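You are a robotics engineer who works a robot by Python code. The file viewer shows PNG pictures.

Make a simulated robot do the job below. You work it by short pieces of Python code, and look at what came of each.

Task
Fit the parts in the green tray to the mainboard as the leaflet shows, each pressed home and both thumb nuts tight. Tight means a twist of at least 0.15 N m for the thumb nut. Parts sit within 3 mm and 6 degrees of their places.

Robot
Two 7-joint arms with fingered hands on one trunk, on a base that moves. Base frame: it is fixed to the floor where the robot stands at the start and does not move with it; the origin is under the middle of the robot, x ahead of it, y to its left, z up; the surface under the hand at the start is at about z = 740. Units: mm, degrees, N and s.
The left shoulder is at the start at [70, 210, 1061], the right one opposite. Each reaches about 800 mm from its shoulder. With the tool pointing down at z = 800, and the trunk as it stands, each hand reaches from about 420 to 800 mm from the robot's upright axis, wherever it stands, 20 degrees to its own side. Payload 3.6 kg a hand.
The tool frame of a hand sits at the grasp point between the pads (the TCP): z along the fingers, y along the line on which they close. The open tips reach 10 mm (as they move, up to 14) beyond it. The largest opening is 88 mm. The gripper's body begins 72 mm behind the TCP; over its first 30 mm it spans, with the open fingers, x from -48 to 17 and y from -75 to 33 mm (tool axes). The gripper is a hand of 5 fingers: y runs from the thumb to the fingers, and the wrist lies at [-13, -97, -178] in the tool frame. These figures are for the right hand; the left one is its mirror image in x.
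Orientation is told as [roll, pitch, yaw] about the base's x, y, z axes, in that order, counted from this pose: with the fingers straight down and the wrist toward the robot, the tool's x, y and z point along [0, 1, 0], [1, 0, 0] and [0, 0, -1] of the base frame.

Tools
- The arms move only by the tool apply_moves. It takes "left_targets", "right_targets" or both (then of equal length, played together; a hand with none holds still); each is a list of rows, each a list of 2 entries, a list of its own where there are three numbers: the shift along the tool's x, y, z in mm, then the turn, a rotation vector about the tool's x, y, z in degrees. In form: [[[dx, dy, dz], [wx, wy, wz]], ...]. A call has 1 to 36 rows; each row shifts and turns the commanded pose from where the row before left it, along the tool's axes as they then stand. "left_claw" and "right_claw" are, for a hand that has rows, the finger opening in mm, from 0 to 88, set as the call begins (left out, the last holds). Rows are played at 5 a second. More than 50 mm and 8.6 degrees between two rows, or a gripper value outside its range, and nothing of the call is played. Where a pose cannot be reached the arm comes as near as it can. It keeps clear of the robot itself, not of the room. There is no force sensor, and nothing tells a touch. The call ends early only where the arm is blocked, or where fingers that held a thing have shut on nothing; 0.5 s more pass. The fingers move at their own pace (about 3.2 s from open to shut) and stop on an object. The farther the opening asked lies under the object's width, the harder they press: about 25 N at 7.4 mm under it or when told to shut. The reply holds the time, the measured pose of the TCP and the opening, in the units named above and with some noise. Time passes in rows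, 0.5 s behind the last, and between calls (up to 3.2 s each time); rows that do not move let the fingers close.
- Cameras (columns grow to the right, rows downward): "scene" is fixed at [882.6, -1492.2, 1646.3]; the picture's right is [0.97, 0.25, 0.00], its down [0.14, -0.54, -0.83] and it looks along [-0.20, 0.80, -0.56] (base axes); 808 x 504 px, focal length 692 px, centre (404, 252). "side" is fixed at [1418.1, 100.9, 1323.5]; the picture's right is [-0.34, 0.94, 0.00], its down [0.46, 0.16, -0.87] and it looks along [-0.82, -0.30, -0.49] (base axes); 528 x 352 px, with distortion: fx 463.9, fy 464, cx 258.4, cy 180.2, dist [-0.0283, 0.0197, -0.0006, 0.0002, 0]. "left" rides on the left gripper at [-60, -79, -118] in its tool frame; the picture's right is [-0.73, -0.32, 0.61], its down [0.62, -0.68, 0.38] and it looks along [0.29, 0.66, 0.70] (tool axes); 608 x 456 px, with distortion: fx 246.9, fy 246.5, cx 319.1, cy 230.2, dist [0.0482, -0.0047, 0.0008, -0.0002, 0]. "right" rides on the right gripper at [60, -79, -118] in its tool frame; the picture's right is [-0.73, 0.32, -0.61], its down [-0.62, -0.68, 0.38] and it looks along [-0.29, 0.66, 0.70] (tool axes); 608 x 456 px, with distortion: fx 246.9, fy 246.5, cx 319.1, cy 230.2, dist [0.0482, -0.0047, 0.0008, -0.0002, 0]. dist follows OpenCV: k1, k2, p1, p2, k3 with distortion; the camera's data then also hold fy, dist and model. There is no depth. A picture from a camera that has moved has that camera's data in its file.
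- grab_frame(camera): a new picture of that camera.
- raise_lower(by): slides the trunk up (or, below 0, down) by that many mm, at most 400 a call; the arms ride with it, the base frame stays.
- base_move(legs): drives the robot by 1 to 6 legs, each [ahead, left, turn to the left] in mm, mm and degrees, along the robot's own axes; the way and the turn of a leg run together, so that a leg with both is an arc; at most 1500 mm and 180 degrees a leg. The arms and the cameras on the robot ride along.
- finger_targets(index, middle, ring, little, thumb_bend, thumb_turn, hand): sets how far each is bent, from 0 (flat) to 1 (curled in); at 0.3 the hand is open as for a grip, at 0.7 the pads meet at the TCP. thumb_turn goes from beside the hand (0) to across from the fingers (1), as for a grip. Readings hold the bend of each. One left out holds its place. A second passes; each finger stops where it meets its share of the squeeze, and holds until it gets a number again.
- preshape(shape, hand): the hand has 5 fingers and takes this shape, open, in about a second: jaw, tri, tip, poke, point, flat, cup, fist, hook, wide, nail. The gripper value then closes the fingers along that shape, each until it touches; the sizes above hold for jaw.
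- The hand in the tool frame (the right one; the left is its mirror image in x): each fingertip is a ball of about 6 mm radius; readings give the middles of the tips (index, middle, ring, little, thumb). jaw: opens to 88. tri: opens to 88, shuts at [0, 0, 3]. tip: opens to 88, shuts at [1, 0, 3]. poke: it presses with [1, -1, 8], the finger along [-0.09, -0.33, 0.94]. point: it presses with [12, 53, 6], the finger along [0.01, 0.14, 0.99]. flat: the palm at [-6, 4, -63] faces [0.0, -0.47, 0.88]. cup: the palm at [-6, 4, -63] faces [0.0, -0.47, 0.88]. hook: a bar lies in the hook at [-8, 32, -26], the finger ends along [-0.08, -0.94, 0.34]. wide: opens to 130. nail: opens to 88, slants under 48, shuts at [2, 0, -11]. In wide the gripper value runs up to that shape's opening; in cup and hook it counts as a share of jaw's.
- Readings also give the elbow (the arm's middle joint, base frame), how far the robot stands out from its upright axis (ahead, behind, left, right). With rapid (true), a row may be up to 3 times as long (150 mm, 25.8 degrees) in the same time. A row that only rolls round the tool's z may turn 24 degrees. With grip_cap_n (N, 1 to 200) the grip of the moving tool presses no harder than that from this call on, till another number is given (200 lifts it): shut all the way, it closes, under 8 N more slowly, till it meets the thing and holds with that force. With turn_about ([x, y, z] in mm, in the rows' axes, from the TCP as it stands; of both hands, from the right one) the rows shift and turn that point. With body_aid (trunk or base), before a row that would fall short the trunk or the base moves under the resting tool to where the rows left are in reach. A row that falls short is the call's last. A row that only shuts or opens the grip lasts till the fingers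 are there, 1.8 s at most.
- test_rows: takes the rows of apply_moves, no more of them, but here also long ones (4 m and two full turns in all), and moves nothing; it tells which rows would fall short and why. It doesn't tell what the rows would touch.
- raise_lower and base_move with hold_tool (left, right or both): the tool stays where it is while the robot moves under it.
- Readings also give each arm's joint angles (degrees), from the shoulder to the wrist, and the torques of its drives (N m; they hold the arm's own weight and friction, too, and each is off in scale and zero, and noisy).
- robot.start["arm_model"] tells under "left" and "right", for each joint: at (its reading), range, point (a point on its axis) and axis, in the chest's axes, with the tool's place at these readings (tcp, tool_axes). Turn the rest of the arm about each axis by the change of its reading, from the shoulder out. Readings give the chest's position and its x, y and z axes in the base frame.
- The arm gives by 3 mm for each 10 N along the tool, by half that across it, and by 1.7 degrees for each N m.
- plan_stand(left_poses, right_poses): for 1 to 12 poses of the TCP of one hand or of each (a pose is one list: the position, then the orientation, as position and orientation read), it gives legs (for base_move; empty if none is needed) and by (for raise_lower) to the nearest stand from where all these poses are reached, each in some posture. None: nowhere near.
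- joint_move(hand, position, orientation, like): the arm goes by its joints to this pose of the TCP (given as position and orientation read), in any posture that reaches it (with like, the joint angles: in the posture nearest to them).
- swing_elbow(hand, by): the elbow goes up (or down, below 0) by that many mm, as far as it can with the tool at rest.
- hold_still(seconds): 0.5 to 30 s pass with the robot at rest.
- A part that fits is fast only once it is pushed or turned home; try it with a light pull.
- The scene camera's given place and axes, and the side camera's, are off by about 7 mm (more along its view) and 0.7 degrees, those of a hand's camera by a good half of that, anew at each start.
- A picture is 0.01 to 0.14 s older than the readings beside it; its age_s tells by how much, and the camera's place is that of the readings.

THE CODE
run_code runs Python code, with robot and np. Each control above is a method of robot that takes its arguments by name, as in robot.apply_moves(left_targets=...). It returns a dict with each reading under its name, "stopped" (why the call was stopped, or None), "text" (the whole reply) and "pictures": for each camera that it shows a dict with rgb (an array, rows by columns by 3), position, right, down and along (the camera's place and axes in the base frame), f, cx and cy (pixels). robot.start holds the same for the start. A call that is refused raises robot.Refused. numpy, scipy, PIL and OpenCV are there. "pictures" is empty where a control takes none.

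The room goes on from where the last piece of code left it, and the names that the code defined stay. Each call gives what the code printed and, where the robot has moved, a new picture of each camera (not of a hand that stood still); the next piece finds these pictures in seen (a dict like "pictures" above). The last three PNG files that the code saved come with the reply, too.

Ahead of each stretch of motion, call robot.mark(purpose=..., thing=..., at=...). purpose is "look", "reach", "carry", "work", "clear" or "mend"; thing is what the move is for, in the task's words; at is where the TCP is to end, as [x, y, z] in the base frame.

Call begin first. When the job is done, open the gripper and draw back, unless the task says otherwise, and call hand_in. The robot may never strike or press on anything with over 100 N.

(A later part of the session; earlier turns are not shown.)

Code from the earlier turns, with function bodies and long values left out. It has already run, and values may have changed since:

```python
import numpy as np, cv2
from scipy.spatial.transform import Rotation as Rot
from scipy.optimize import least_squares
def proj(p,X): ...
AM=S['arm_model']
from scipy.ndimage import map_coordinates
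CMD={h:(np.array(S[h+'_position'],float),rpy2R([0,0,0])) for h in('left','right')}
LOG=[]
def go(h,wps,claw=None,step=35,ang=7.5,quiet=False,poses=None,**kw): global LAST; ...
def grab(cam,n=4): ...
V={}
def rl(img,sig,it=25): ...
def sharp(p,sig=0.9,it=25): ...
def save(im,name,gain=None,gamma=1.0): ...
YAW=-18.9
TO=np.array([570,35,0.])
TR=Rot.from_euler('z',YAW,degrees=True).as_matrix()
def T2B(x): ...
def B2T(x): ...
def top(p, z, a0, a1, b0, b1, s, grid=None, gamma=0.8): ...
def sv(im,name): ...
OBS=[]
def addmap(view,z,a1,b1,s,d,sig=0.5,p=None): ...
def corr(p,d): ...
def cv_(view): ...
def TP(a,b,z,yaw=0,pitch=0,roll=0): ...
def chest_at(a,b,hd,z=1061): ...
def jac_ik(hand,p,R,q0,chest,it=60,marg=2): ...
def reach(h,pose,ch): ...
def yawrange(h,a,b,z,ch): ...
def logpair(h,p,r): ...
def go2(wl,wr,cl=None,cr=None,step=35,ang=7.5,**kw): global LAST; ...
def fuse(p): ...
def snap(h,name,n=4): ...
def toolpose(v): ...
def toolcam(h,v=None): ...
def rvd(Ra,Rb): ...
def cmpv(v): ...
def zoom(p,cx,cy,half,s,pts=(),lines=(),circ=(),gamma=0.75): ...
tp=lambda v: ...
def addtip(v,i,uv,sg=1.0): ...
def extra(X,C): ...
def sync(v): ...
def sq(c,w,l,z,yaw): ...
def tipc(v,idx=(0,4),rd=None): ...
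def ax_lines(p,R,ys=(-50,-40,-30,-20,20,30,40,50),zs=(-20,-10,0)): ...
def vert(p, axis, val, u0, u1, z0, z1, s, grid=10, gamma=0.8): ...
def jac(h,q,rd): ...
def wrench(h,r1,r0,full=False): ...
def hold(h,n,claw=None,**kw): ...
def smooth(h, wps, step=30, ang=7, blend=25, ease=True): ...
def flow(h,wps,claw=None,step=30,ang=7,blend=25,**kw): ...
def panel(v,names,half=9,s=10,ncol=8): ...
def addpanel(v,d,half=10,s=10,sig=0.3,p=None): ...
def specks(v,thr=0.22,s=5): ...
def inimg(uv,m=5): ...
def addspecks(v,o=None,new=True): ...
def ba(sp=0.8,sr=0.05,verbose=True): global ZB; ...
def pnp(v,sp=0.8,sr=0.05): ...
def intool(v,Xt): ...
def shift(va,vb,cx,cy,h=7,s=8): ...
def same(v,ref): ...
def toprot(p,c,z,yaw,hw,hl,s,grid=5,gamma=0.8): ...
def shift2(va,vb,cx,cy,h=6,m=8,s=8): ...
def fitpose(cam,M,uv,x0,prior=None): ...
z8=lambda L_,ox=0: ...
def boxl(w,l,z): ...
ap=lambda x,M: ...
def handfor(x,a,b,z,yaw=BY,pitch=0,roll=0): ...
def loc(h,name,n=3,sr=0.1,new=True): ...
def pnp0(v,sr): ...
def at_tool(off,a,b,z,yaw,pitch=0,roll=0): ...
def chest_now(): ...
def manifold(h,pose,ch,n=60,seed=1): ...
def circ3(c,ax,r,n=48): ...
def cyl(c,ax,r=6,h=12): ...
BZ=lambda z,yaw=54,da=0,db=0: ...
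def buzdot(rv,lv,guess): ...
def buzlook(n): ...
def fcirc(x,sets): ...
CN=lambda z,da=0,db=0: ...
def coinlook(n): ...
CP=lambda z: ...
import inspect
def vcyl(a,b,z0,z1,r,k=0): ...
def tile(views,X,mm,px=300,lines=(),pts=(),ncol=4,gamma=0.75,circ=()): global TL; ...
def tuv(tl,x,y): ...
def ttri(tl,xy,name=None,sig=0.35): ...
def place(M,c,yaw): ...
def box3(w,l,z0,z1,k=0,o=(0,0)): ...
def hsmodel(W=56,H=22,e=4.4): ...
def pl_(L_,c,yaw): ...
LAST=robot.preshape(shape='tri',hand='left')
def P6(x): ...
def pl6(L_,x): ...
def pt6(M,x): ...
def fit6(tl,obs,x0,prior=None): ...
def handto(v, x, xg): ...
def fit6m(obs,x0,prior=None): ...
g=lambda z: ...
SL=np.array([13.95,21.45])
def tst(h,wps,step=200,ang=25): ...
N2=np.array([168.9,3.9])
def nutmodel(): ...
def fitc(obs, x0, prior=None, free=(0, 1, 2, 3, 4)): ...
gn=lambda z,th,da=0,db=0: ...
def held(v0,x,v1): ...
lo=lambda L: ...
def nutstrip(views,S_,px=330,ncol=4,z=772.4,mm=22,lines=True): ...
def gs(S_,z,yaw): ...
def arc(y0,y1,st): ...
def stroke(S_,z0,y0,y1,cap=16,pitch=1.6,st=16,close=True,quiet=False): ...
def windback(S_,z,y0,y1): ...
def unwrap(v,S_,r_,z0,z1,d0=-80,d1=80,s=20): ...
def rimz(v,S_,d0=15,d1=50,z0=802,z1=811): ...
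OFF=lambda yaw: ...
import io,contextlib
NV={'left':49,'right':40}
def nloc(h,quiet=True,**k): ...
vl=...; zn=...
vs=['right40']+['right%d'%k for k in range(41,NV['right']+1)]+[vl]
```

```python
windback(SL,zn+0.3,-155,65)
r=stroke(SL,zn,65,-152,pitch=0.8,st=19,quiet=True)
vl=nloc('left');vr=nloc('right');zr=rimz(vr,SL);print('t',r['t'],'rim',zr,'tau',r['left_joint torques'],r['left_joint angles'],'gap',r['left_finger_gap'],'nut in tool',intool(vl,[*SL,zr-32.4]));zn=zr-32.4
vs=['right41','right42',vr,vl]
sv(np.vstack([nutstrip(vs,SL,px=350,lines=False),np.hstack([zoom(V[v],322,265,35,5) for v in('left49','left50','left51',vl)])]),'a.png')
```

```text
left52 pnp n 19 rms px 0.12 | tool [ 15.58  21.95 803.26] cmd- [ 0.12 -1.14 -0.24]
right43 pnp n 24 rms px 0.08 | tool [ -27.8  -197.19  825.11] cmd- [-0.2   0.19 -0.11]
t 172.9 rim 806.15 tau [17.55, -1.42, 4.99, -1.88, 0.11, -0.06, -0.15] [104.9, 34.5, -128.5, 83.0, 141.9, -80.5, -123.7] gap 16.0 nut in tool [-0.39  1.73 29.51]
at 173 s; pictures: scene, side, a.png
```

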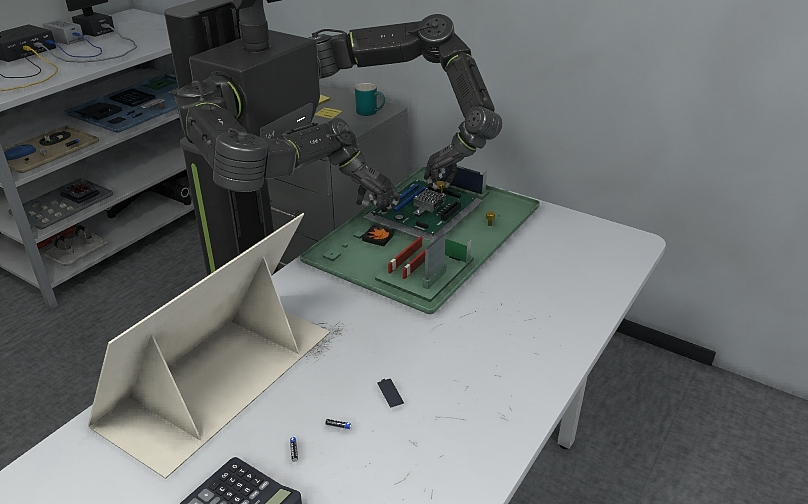

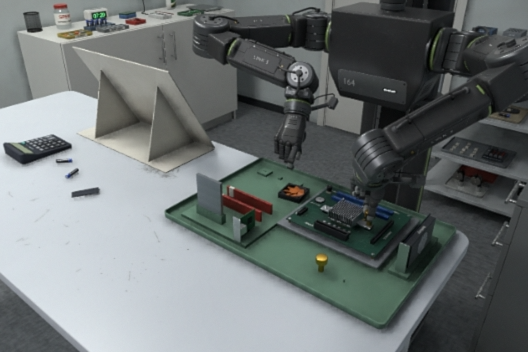

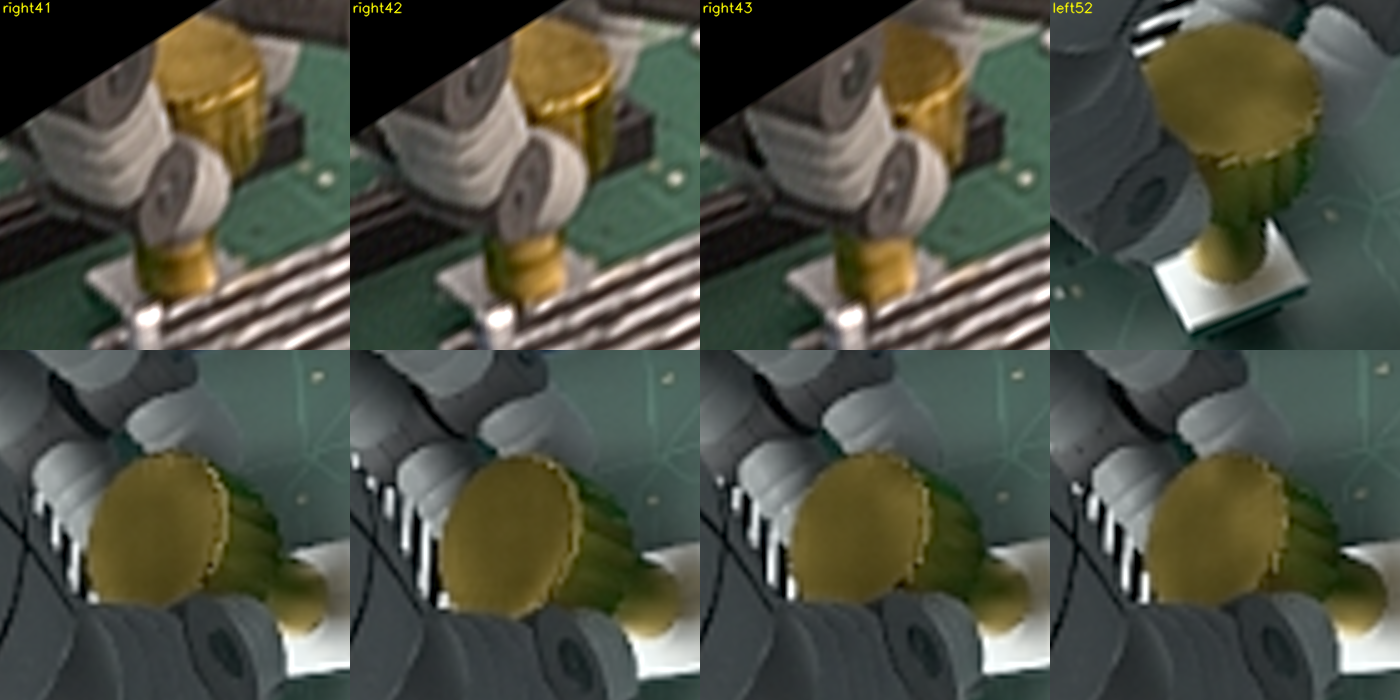

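```python
print('standing nut rim',[rimz(v,N2+[0,0.3],z0=771,z1=779) for v in('right34','right40','right43','left43','left48')])
def cycle(S_,y0,y1,cap,yb=None):
    global zn,vl,vr,r
    windback(S_,zn+0.3,y1 if yb is None else yb,y0)
    r=stroke(S_,zn,y0,y1,cap=cap,pitch=0.8,st=19,quiet=True)
    vl=nloc('left');vr=nloc('right');zr=rimz(vr,S_);print('t',r['t'],'rim',zr,'tau',r['left_joint torques'],'gap',r['left_finger_gap'],'nut in tool',intool(vl,[*S_,zr-32.4]),np.array(r['left_fingertips'])[[0,1,4]].tolist());zn=zr-32.4
def nutpic(S_):
    n=NV['right'];m=NV['left']
    sv(np.vstack([nutstrip(['right%d'%(n-2),'right%d'%(n-1),vr,vl],S_,px=350,lines=False),np.hstack([zoom(V['left%d'%k],322,265,35,5) for k in range(m-3,m+1)])]),'a.png')
cycle(SL,65,-152,22);nutpic(SL)
```

```text
standing nut rim [775.2, 775.25, 775.2, 775.25, 775.3]
left53 pnp n 20 rms px 0.12 | tool [ 15.59  22.72 803.31] cmd- [ 0.1  -1.92 -0.84]
right44 pnp n 26 rms px 0.09 | tool [ -27.68 -196.69  825.04] cmd- [-0.32 -0.31 -0.04]
t 181.4 rim 805.7 tau [17.38, -2.87, 5.53, -0.87, 0.59, 0.4, -0.24] gap 17.0 nut in tool [ 0.28  2.08 30.01] [[-7.1, 13.8, 3.5], [7.8, 13.0, 3.0], [-0.8, -12.5, 2.3]]
at 181 s; pictures: scene, side, a.png
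```

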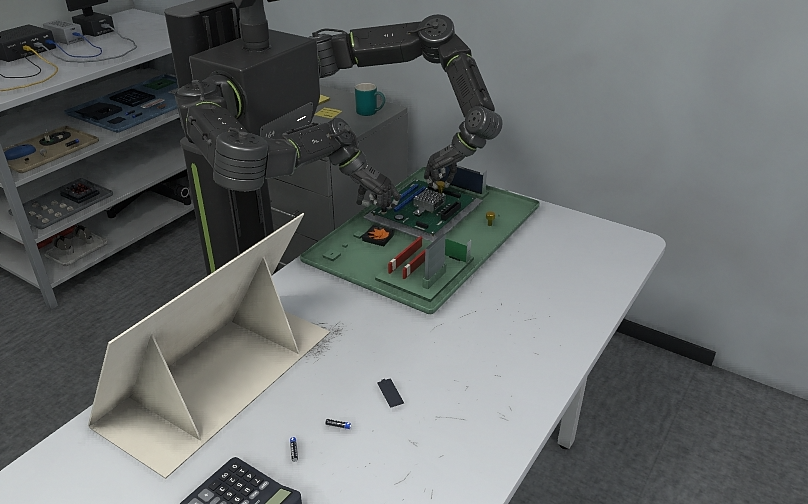

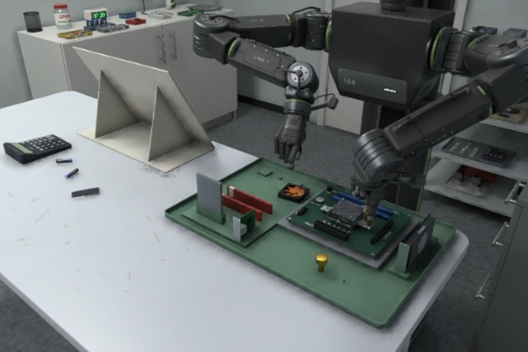

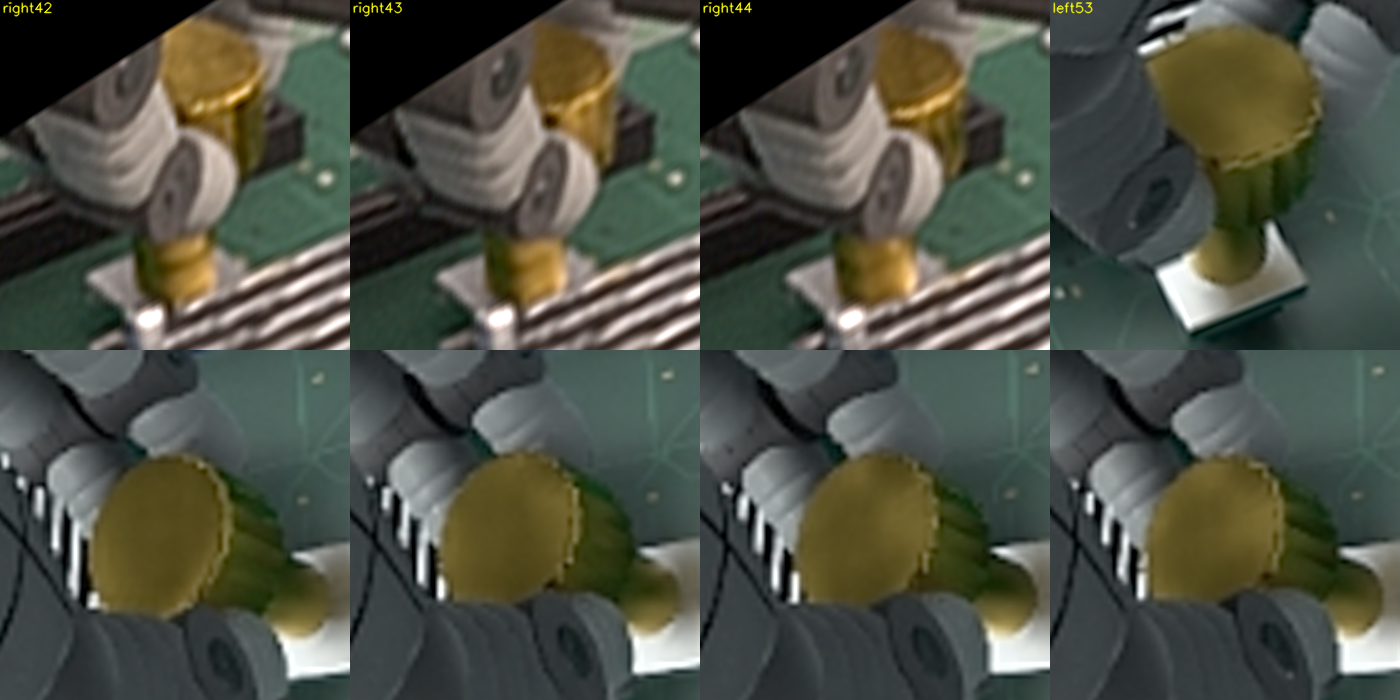

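```python
rb=windback(SL,zn+0.3,-152,50)
r=stroke(SL,zn,50,-30,cap=25,pitch=0.8,st=15,quiet=True)
def report(S_):
    global vl,vr,zn
    vl=nloc('left');vr=nloc('right');zr=rimz(vr,S_);r=LAST;print('t',r['t'],'rim',zr,'q',r['left_joint angles'],'tau',r['left_joint torques'],'gap',r['left_finger_gap'],'nut in tool',intool(vl,[*S_,zn]),np.array(r['left_fingertips'])[[0,1,4]].tolist())
report(SL);nutpic(SL)
# gravity model from the logged readings
def gfeat(h,q):
    m=AM[h];ax=np.array(m['axis']);ax/=np.linalg.norm(ax,axis=1)[:,None];Rs=Rot.from_rotvec(ax*np.radians(np.array(q)-m['at'])[:,None]).as_matrix();Rr=np.eye(3);A_=[];RR=[]
    for i in range(7):A_.append(Rr@ax[i]);Rr=Rr@Rs[i];RR.append(Rr)
    F=np.zeros((7,28))
    for j in range(7):
        F[j,21+j]=1
        for i in range(j,7):
            for k in range(3):F[j,3*i+k]=np.cross(A_[j],RR[i][:,k])[2]
    return F
GM={}
for h in('left','right'):
    D=[(x[2][h+'_joint angles'],x[2][h+'_joint torques']) for x in LOG if x[0] in(h,'both')]
    w=1/np.array([.6,.6,.35,.35,.15,.15,.04]);A_=np.vstack([gfeat(h,q)*w[:,None] for q,t in D]);b_=np.hstack([np.array(t)*w for q,t in D])
    s_=least_squares(lambda x:np.r_[A_@x-b_,x*0.02],np.zeros(28),loss='cauchy',f_scale=1.5) if False else least_squares(lambda x:np.r_[A_@x-b_,x*0.02],np.linalg.lstsq(A_,b_,rcond=1e-4)[0],loss='cauchy',f_scale=1.5)
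    GM[h]=s_.x;print(h,len(D),'median abs res',np.median(np.abs((A_@s_.x-b_).reshape(-1,7)/w),0))
def ext(h,r):
    d=np.array(r[h+'_joint torques'])-gfeat(h,r[h+'_joint angles'])@GM[h];J=jac(h,r[h+'_joint angles'],r);w=1/np.array([.6,.6,.35,.35,.15,.15,.03])
    A_=np.vstack([J.T*w[:,None],np.c_[np.zeros((2,3)),np.eye(3)[:2]/0.04]]);x=-np.linalg.lstsq(A_,np.r_[d*w,0,0],rcond=None)[0];return x.round(2)
for x in LOG[-16:]:print(x[2]['t'],x[2]['left_orientation'][2],x[2]['left_finger_gap'],ext('left',x[2]))
```

```text
left54 pnp n 25 rms px 0.10 | tool [ 12.44  21.89 803.51] cmd- [ 0.92 -0.3  -1.18]
right45 pnp n 26 rms px 0.08 | tool [ -27.62 -196.81  825.11] cmd- [-0.38 -0.19 -0.11]
t 188.6 rim 805.6 q [108.3, 62.5, -126.5, 126.7, 54.5, -40.1, 50.3] tau [12.04, -2.31, 6.41, -0.29, -0.68, 0.54, -0.12] gap 16.7 nut in tool [ 0.35  1.43 30.21] [[-8.0, 12.2, 2.7], [8.2, 12.4, 2.4], [-0.5, -14.5, 1.8]]
left 56 median abs res [0.7  0.27 0.21 0.19 0.1  0.08 0.02]
right 30 median abs res [0.62 0.34 0.32 0.35 0.09 0.09 0.03]
130.2 39.5 17.6 [ 0.7   0.43 -1.11  0.    0.01 -0.04]
131.9 39.3 16.5 [-1.58  0.33  1.58 -0.    0.01 -0.04]
135.1 -58.9 15.9 [-1.99  1.44  6.73  0.   -0.    0.02]
139.0 -178.5 15.9 [ 2.72  0.2   4.53 -0.    0.    0.05]
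143.4 46.1 29.7 [ 0.65 -0.24 -0.32  0.    0.01 -0.07]
147.8 -174.1 17.0 [-0.41 -0.9   2.06 -0.   -0.    0.05]
152.0 46.0 30.3 [ 0.15  0.2  -0.52 -0.    0.   -0.07]
156.1 -174.1 14.0 [-1.16 -3.12 -0.83 -0.01  0.    0.07]
160.3 46.2 30.4 [ 0.58  0.42 -0.28  0.    0.   -0.01]
164.4 -173.7 16.8 [-0.16  0.35 -3.25  0.01 -0.    0.05]
168.7 46.2 30.5 [ 0.83 -0.11 -0.53 -0.    0.   -0.01]
172.9 -171.0 16.0 [-0.71 -0.52 -1.32  0.01 -0.    0.03]
177.0 46.0 31.9 [ 0.63 -0.13 -0.34  0.    0.   -0.06]
181.4 -171.0 17.0 [-0.36  3.22  0.16  0.    0.    0.04]
185.6 31.0 31.1 [ 0.5  -0.11 -0.12 -0.   -0.   -0.02]
188.6 -49.1 16.7 [-2.81  0.92 -0.08 -0.    0.01  0.01]
at 189 s; pictures: scene, left, side, a.png
```

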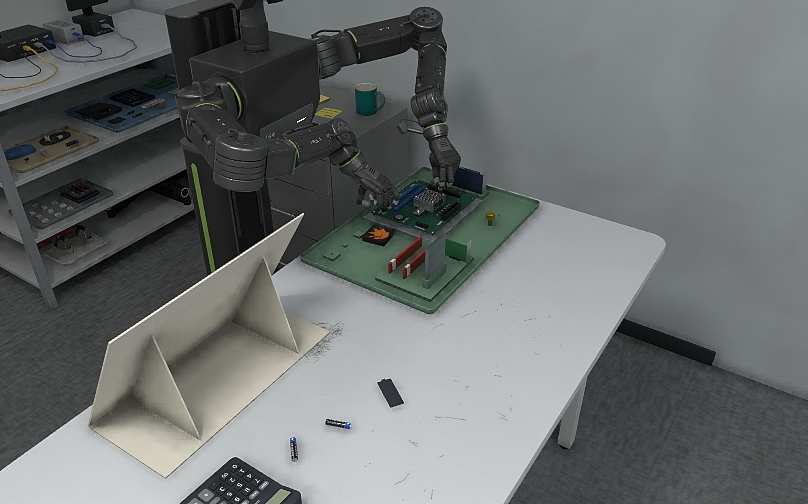

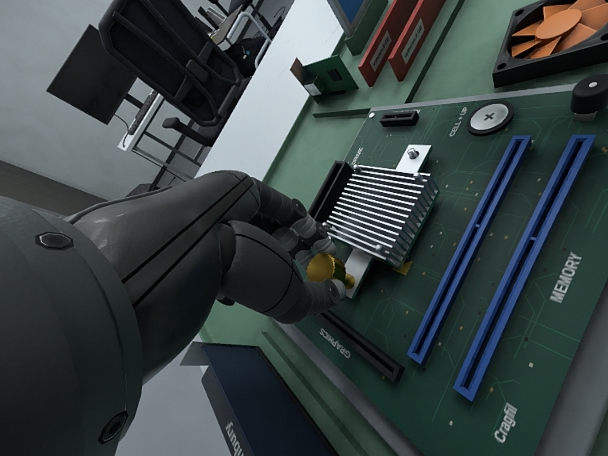

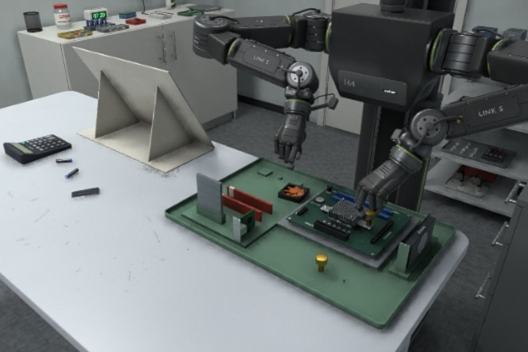

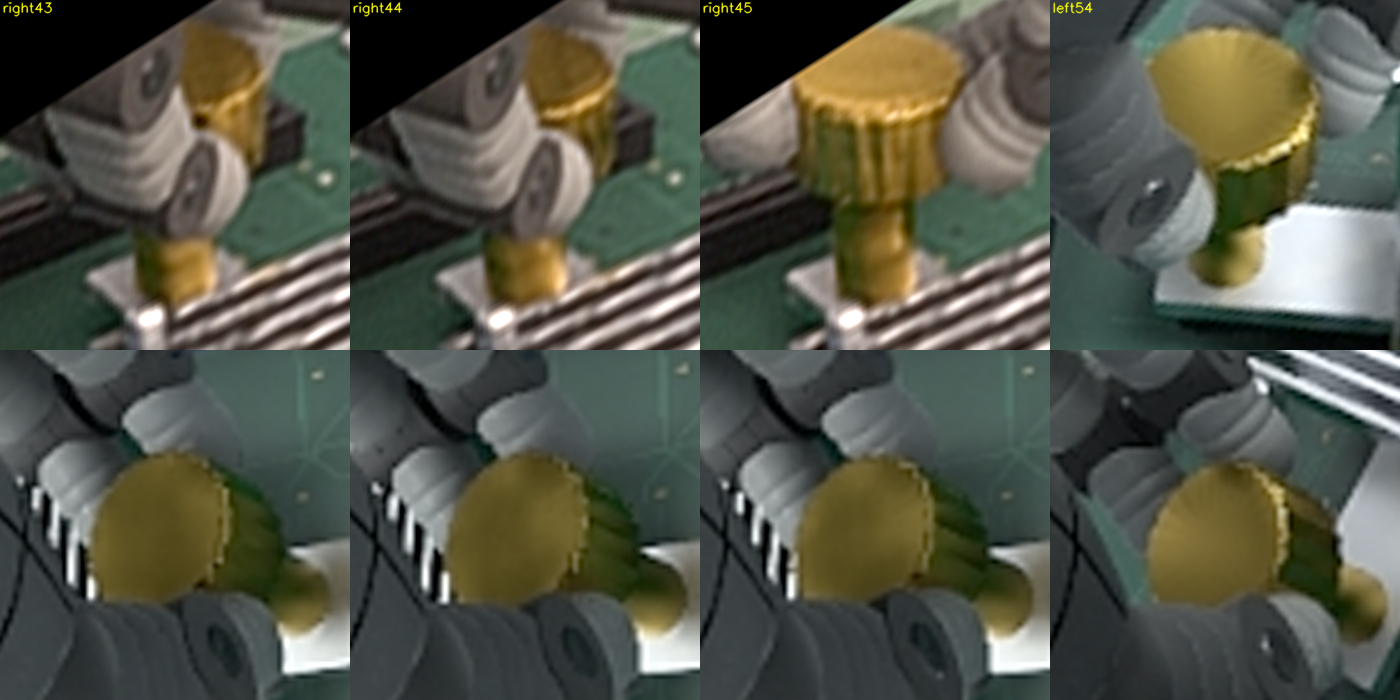

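```python
y=-30
for y1 in(-90,-152):
    r=stroke(SL,zn,y,y1,cap=25,pitch=0.8,st=16,quiet=True,close=False);y=y1
    report(SL);m=ext('left',r);print('ext',m)
    if m[5]>0.15:break
nutpic(SL)
```

```text
left55 pnp n 29 rms px 0.07 | tool [ 13.31  22.79 803.26] cmd- [ 1.24 -0.93 -0.9 ]
right46 pnp n 25 rms px 0.10 | tool [ -27.58 -196.69  824.97] cmd- [-0.42 -0.31  0.03]
t 190.3 rim 802.0 q [95.1, 58.8, -110.4, 104.1, 122.0, -50.8, -61.5] tau [13.43, -1.72, 6.29, -0.36, 0.43, 0.36, -0.21] gap 16.7 nut in tool [ 0.59  1.3  29.97] [[-6.7, 12.3, 3.2], [6.7, 13.5, 3.2], [0.4, -13.9, 1.9]]
ext [ 0.84  1.45 -0.78  0.02 -0.01  0.15]
left56 pnp n 20 rms px 0.25 | tool [ 15.6   22.17 803.21] cmd- [ 0.1  -1.36 -0.85]
right47 pnp n 28 rms px 0.09 | tool [ -27.7  -196.88  825.11] cmd- [-0.3  -0.12 -0.11]
t 191.8 rim 805.3 q [104.2, 34.8, -127.3, 82.8, 141.1, -81.2, -123.2] tau [18.63, -2.12, 5.17, -1.46, 0.24, 0.08, -0.2] gap 16.3 nut in tool [-0.09  1.8  29.91] [[-8.0, 13.1, 2.9], [6.7, 13.5, 3.2], [-0.9, -13.7, 1.6]]
ext [-0.93  0.44 -1.81  0.    0.    0.07]
at 192 s; pictures: scene, left, side, a.png
```

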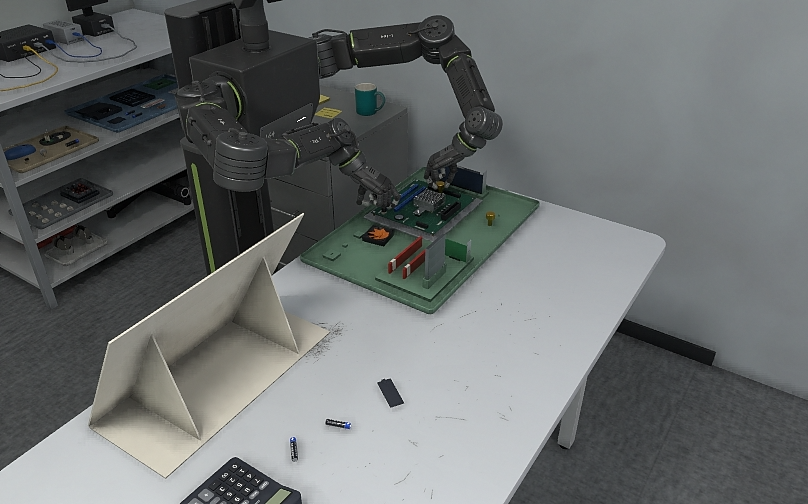

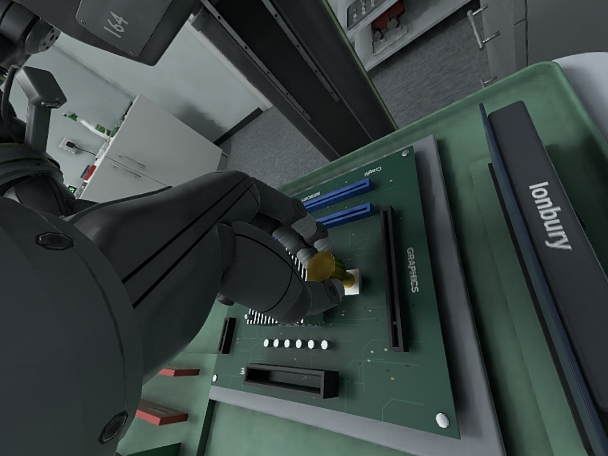

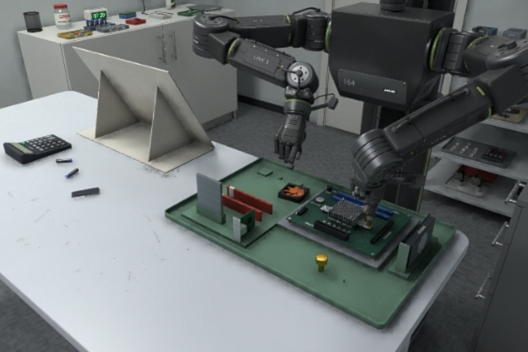

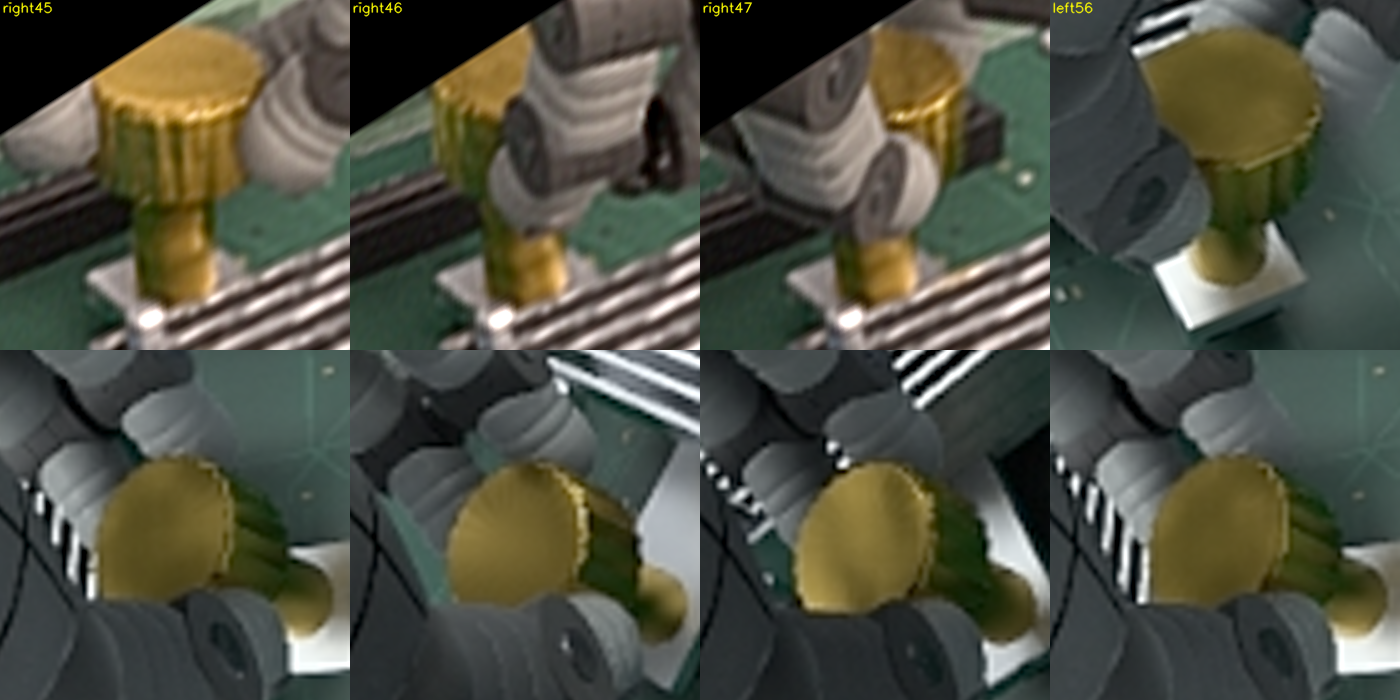

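```python
zn=772.9
rb=windback(SL,zn+0.3,-152,60);y=60
for y1 in(-10,-80,-150):
    r=stroke(SL,zn,y,y1,cap=25,pitch=0.8,st=16,quiet=True,close=(y==60));y=y1
    report(SL);m=ext('left',r);print('ext',m)
    if m[5]>0.2 or r['stopped']:break
nutpic(SL)
```

```text
left57 pnp n 24 rms px 0.07 | tool [ 11.47  19.65 803.22] cmd- [ 1.59  1.7  -1.27]
right48 pnp n 23 rms px 0.14 | tool [ -27.59 -197.81  825.05] cmd- [-0.41  0.81 -0.05]
t 198.5 rim 805.35 q [113.6, 54.9, -134.3, 130.8, 41.1, -51.7, 85.3] tau [12.91, -1.49, 5.3, -1.02, -1.34, -0.74, -0.32] gap 16.1 nut in tool [ 2.05  1.96 30.34] [[-7.8, 11.9, 3.5], [8.3, 14.4, 3.3], [-5.4, -11.3, 2.2]]
ext [-2.68 -3.59 -2.05 -0.    0.02  0.15]
left58 pnp n 31 rms px 0.13 | tool [  7.28  20.56 802.9 ] cmd- [ 7.04  1.34 -0.95]
right49 pnp n 25 rms px 0.13 | tool [ -30.1  -199.66  825.75] cmd- [ 2.1   2.66 -0.75]
t 200.4 rim 803.95 q [98.6, 60.8, -114.8, 108.5, 116.9, -43.7, -49.6] tau [14.58, -1.48, 7.05, -2.02, -0.52, 1.12, -0.27] gap 14.3 nut in tool [ 6.63  0.4  30.02] [[-5.7, 8.7, 2.4], [7.1, 13.7, 3.3], [-7.8, -7.0, 1.9]]
ext [-3.81 -0.41 -0.6   0.01 -0.01  0.04]
left59 pnp n 17 rms px 0.12 | tool [ 12.26  18.58 803.94] cmd- [ 3.42  2.28 -2.  ]
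right50 pnp n 23 rms px 0.10 | tool [ -30.18 -200.62  825.97] cmd- [ 2.18  3.62 -0.97]
t 202.7 rim 805.3 q [103.6, 35.8, -125.9, 83.3, 140.2, -80.5, -120.9] tau [15.76, -2.17, 4.76, -0.84, 0.6, -0.53, -0.09] gap 13.6 nut in tool [-1.6  -2.84 31.05] [[-6.9, 13.2, 2.8], [7.2, 12.3, 2.9], [6.8, -17.3, 2.9]]
ext [ 2.95  0.52 -0.55  0.01 -0.01  0.03]
at 203 s; pictures: scene, side, a.png
```

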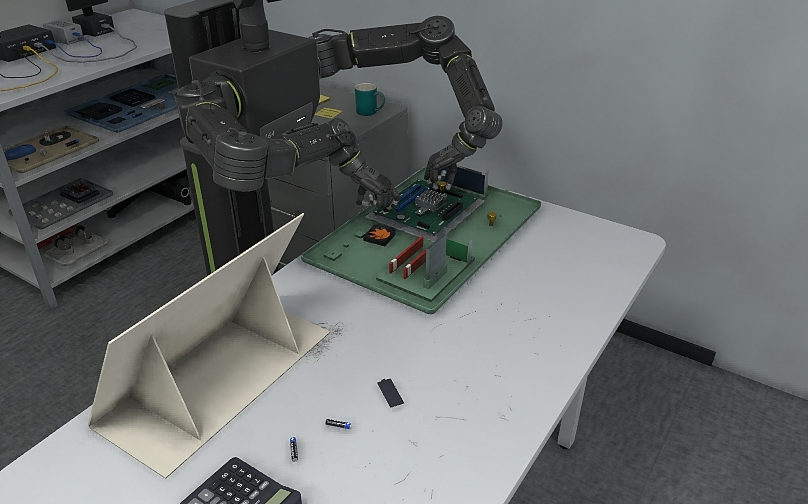

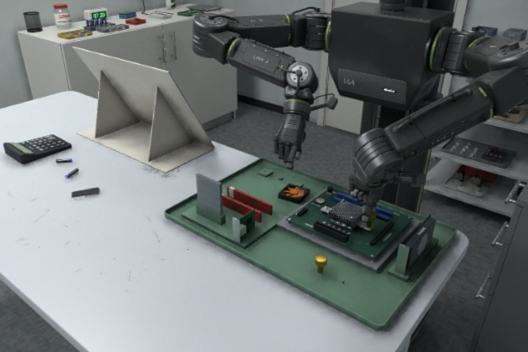

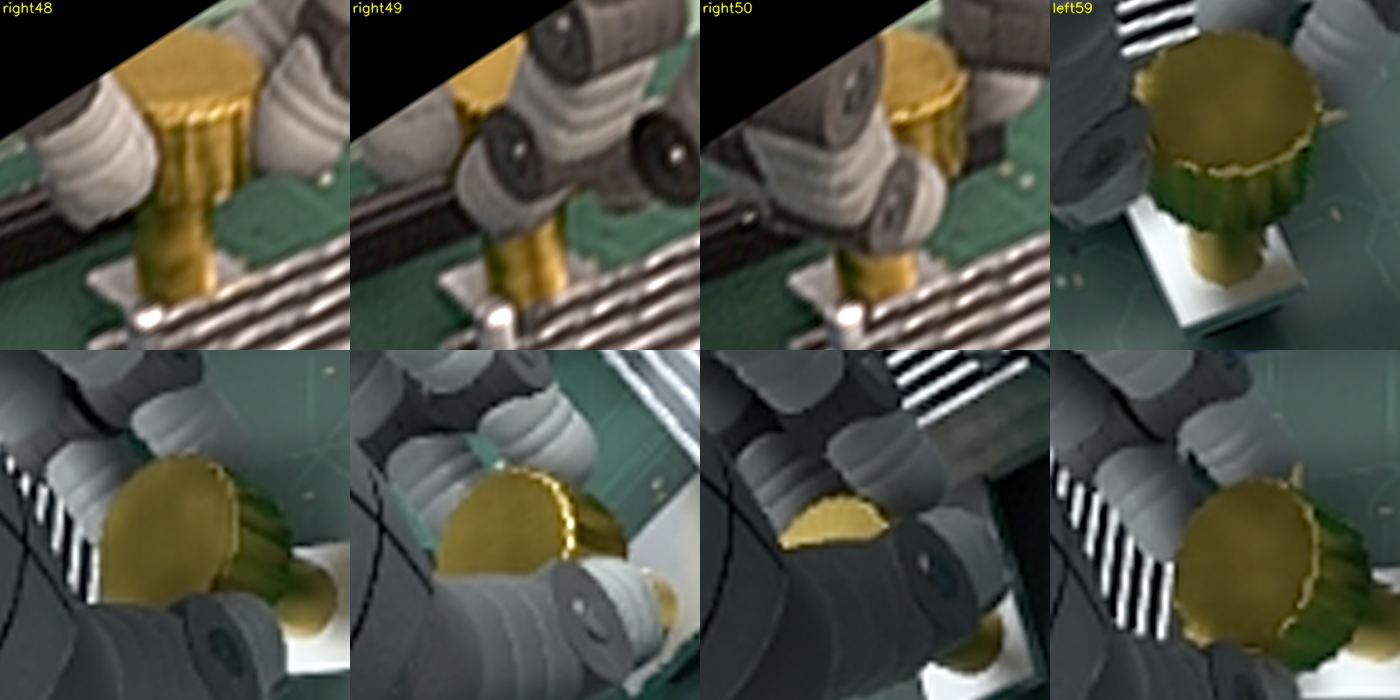

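```python
r=hold('left',1,claw=32,grip_cap_n=200);print(ext('left',r))
vl=nloc('left',quiet=False,sr=1.0);vr=nloc('right',quiet=False,sr=1.0)
pnp(vl,sp=5,sr=1);pnp(vr,sp=5,sr=1)
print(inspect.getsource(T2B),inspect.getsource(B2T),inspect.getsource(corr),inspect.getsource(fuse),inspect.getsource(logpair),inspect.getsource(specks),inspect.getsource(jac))
sv(np.vstack([np.hstack([top(cv_(v),745,-100,230,-330,30,1.9,grid=50) for v in('right47',vr)])]),'a.png')
```

```text
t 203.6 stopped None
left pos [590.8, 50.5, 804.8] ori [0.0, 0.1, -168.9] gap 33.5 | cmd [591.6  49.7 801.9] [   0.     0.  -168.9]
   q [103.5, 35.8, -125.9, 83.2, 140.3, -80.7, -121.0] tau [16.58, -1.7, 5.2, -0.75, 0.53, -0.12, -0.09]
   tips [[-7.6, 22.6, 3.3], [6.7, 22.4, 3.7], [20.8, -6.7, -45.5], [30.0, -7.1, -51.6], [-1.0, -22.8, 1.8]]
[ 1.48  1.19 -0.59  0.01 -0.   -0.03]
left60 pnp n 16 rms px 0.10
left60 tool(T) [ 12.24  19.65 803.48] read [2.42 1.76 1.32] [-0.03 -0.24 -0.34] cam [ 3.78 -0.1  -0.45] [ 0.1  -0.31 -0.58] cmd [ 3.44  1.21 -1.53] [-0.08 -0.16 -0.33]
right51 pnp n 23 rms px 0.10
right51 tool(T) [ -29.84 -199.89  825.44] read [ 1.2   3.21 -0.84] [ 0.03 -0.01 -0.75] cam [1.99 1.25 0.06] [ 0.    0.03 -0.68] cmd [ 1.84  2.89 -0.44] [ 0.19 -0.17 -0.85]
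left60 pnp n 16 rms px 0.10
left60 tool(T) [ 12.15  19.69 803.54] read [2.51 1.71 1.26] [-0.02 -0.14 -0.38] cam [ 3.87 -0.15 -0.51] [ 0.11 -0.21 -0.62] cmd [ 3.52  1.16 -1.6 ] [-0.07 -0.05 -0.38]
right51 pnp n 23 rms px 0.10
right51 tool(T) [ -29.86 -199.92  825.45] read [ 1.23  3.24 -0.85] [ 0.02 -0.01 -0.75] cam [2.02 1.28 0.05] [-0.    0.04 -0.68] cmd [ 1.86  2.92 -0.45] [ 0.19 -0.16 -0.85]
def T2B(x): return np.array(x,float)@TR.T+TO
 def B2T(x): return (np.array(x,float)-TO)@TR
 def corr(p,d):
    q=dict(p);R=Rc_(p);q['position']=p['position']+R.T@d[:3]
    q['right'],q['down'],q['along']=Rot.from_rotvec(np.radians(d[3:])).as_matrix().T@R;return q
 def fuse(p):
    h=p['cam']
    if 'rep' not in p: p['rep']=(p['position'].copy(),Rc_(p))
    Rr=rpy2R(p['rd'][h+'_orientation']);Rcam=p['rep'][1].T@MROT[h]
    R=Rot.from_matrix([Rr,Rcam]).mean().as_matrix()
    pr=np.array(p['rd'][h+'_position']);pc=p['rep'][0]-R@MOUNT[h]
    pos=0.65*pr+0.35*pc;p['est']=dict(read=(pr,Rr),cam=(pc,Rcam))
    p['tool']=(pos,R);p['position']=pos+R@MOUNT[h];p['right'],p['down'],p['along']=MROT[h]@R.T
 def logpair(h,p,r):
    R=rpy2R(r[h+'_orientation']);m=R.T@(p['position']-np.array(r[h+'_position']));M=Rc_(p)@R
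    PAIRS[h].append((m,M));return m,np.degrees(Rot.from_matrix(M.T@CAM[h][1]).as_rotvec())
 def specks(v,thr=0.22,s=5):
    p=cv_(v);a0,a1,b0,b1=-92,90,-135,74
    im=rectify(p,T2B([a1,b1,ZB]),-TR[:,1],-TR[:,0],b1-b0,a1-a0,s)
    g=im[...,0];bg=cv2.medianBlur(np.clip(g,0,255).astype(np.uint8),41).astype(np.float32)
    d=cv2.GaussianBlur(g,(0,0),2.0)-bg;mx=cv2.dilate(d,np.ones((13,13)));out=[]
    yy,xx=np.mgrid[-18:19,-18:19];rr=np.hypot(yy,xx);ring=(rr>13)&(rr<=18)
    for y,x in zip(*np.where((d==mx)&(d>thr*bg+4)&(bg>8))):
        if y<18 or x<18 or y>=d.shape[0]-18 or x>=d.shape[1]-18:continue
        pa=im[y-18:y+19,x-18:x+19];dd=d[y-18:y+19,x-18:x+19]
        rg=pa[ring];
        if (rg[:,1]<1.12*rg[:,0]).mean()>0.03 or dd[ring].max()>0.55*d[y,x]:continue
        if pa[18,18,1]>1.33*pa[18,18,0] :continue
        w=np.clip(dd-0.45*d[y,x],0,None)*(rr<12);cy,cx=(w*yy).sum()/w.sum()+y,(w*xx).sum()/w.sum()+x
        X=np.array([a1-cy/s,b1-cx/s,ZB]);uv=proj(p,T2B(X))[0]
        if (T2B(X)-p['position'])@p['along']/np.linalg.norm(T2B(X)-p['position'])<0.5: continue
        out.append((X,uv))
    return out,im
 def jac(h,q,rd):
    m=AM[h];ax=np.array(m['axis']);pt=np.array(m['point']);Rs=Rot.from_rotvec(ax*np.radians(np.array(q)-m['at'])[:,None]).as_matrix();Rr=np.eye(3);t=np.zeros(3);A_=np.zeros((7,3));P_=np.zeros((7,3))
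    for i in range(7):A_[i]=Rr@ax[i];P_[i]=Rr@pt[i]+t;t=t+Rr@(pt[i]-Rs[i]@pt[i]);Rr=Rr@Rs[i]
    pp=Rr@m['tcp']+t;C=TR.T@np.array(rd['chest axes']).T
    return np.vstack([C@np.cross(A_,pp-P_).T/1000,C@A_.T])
at 204 s; pictures: scene, left, side, a.png
```

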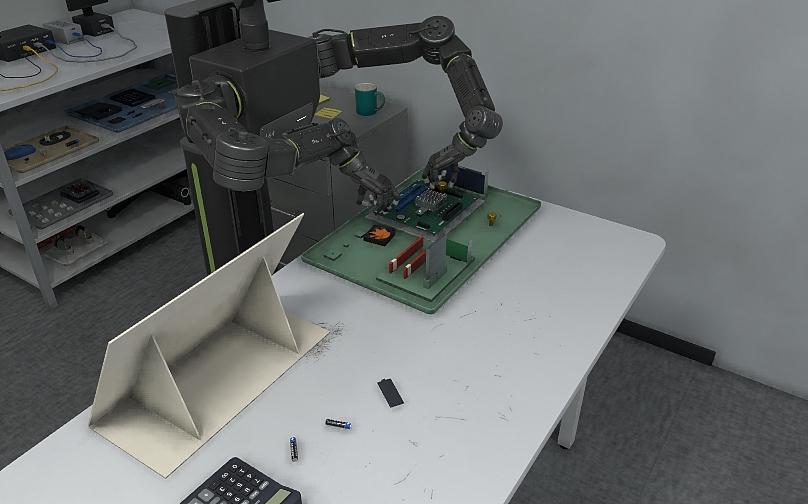

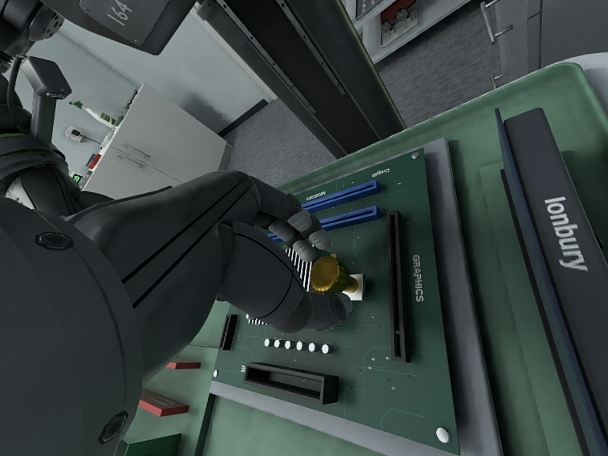

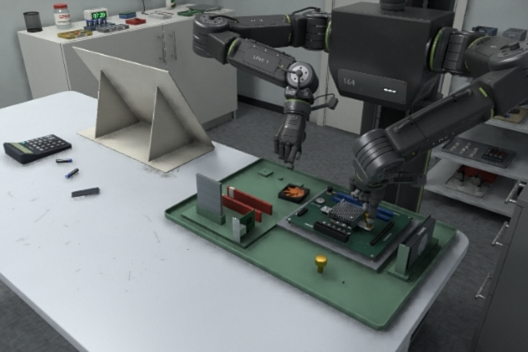

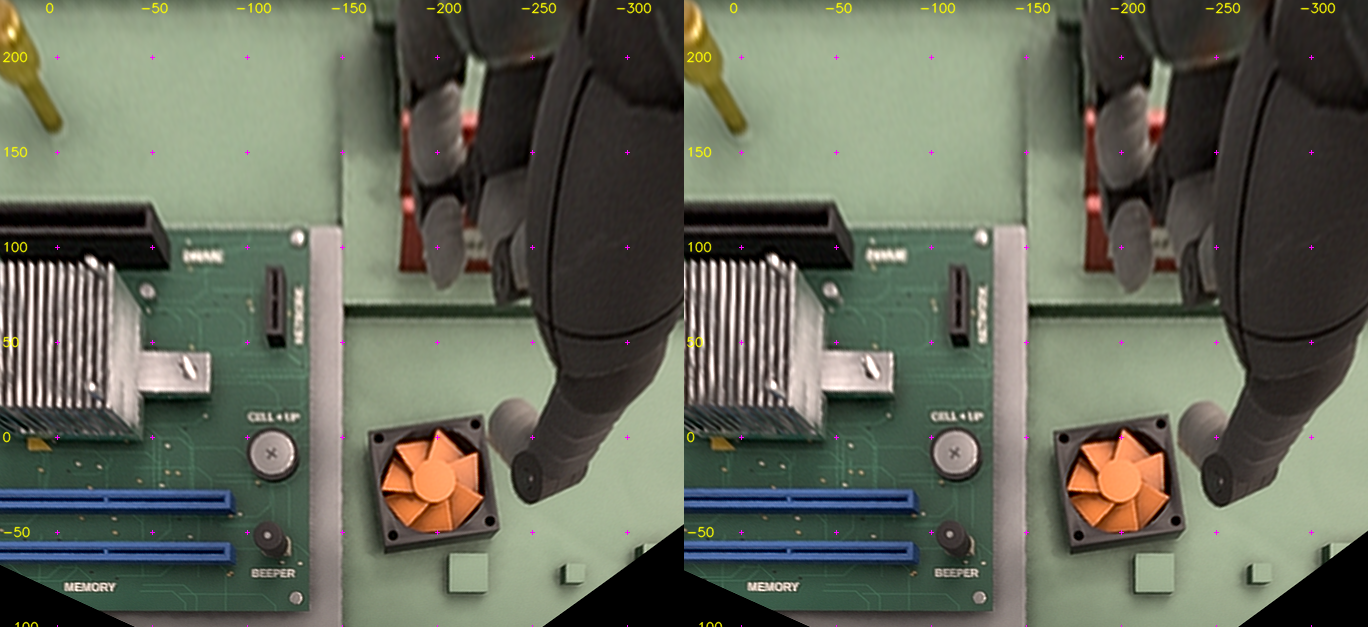

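```python
def retray(true,app):
    global TO,TR,YAW
    (p1,R1),(p0,R0_)=true,app;th=np.degrees(Rot.from_matrix(R1@R0_.T).as_rotvec()[2]);G_=Rot.from_euler('z',th,degrees=True).as_matrix();t=p1-G_@p0;t[2]=0
    for v,p in V.items():
        if isinstance(p,dict) and 'position' in p:
            p=V[v]=dict(p);p['position']=G_@p['position']+t
            for k in('right','down','along'):p[k]=G_@np.array(p[k])
    TO=G_@np.array(TO,float)+t;TR=G_@TR;YAW+=th;print('tray now',TO,YAW)
ref=[toolpose('right%d'%k) for k in range(34,48)];RTRUE=(np.mean([p for p,R in ref],0),Rot.from_matrix([R for p,R in ref]).mean().as_matrix())
retray(RTRUE,toolpose('right51'))
OBS[:]=[o for o in OBS if o[0] not in('right49','right50','right51','left58','left59','left60')]
vl=nloc('left',quiet=False);vr=nloc('right',quiet=False)
print(V[vl]['r'].keys());print(V[vl]['r']['text'][:600])
print([robot.grab_frame(camera='side').get('left_joint torques') for i in range(3)])
print(LAST['robot x, y, heading'])
print(rimz(vr,SL),rimz(vl,SL,-10,40))
sv(np.vstack([nutstrip(['right47','right48',vr,vl],SL,px=350,lines=False),np.hstack([zoom(V['left%d'%k],305,270,70,2.5) for k in (54,57,58,59)])]),'a.png')
for x in LOG[-8:]:print(x[2]['t'],x[2]['left_bend'],x[2]['left_fingertips'][4],[l for l in x[2]['text'].split('\n') if ':' not in l or 'note' in l])
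```

```text
tray now [574.71  35.96   0.  ] -19.466007930647653
left61 pnp n 15 rms px 0.11
left61 tool(T) [ 12.03  19.73 803.7 ] read [-1.71 -0.66  1.1 ] [-0.07  0.01  0.13] cam [-0.32 -2.51 -0.67] [ 0.07 -0.06 -0.11] cmd [-0.68 -1.19 -1.76] [-0.12  0.09  0.14]
right52 pnp n 23 rms px 0.11
right52 tool(T) [ -29.84 -199.9   825.3 ] read [-0.97  0.47 -0.7 ] [-0.    0.   -0.18] cam [-0.16 -1.48  0.2 ] [-0.03  0.05 -0.12] cmd [-0.33  0.16 -0.3 ] [ 0.16 -0.15 -0.28]
dict_keys(['stopped', 'text', 'taken'])
taken
[None, None, None]
[98.8, 25.4, -18.6]
805.3 805.3
188.6 [0.64, 0.65, 1.0, 1.0, 0.61, 1.0] [-0.5, -14.5, 1.8] []
190.3 [0.64, 0.64, 1.0, 1.0, 0.61, 1.0] [0.4, -13.9, 1.9] []
191.8 [0.63, 0.64, 1.0, 1.0, 0.62, 1.0] [-0.9, -13.7, 1.6] []
195.9 [0.56, 0.56, 0.95, 0.97, 0.58, 1.0] [0.0, -22.1, 2.7] []
198.5 [0.64, 0.63, 1.0, 1.0, 0.64, 0.99] [-5.4, -11.3, 2.2] []
200.4 [0.7, 0.63, 1.0, 1.0, 0.64, 0.98] [-7.8, -7.0, 1.9] []
202.7 [0.64, 0.64, 0.95, 0.97, 0.64, 1.0] [6.8, -17.3, 2.9] []
203.6 [0.55, 0.56, 0.95, 0.97, 0.53, 1.0] [-1.0, -22.8, 1.8] []
at 204 s; pictures: a.png
```

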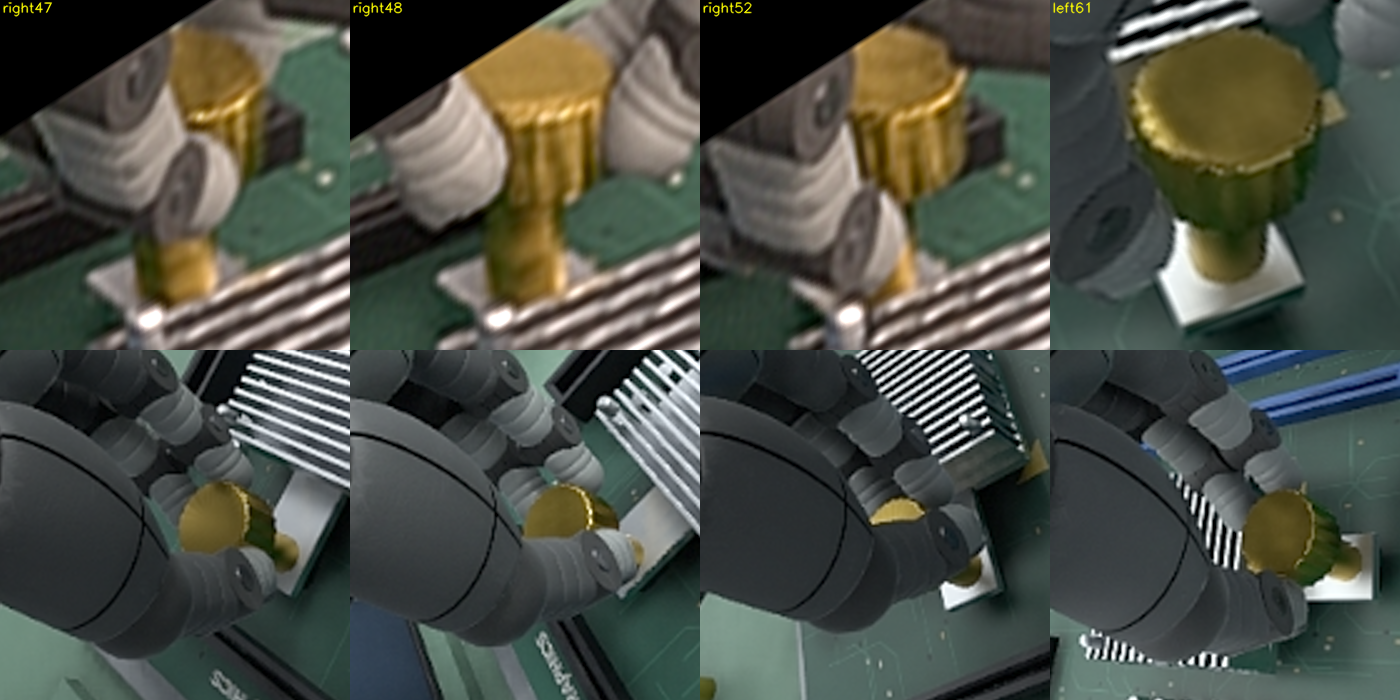

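```python
sync(vl);OFF=lambda yaw:np.zeros(2)
NT=np.array([-4.5,2.3,29.8]);zn=772.9
gt=lambda S_,yaw,o=NT,dz=0:at_tool(o,*S_,zn+dz,yaw)
robot.mark(purpose='work',thing='thumb nut',at=gt(SL,-145)[0].round(0).tolist())
r=go('left',None,poses=[gt(SL,-146)]+[gt(SL,y) for y in arc(-146,-88,18)],quiet=True);ro=r
vl=nloc('left');print(intool(vl,[*SL,zn]),ext('left',r),r['left_joint torques'])
sync(vl)
r=go('left',None,poses=[gt(SL,-88)]*5,claw=13,grip_cap_n=20,quiet=True)
report(SL);print(ext('left',r),r['left_bend']);nutpic(SL)
```

```text
left62 pnp n 26 rms px 0.13 | tool [ 16.92  24.01 802.84] cmd- [ 1.44 -0.11 -0.14]
[-2.98  2.34 29.95] [ 1.54  2.85  0.84  0.02 -0.01  0.04] [12.97, -2.4, 5.64, -0.16, 0.54, 0.29, -0.1]
left63 pnp n 32 rms px 0.08 | tool [ 18.82  24.   802.44] cmd- [-0.45 -0.1   0.26]
right53 pnp n 23 rms px 0.09 | tool [ -29.74 -199.53  825.29] cmd- [-0.43 -0.21 -0.29]
t 206.9 rim 810.85 q [103.8, 55.6, -122.4, 101.9, 130.1, -46.3, -66.5] tau [13.63, -2.38, 5.52, 0.06, 0.73, -0.03, -0.14] gap 15.0 nut in tool [-5.    2.41 29.53] [[-7.6, 15.6, 4.6], [7.5, 8.5, 1.4], [-0.3, -12.3, 1.6]]
[ 2.98  2.06 -0.76  0.03 -0.01  0.14] [0.61, 0.69, 0.99, 1.0, 0.63, 1.0]
at 207 s; pictures: scene, left, side, a.png
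```

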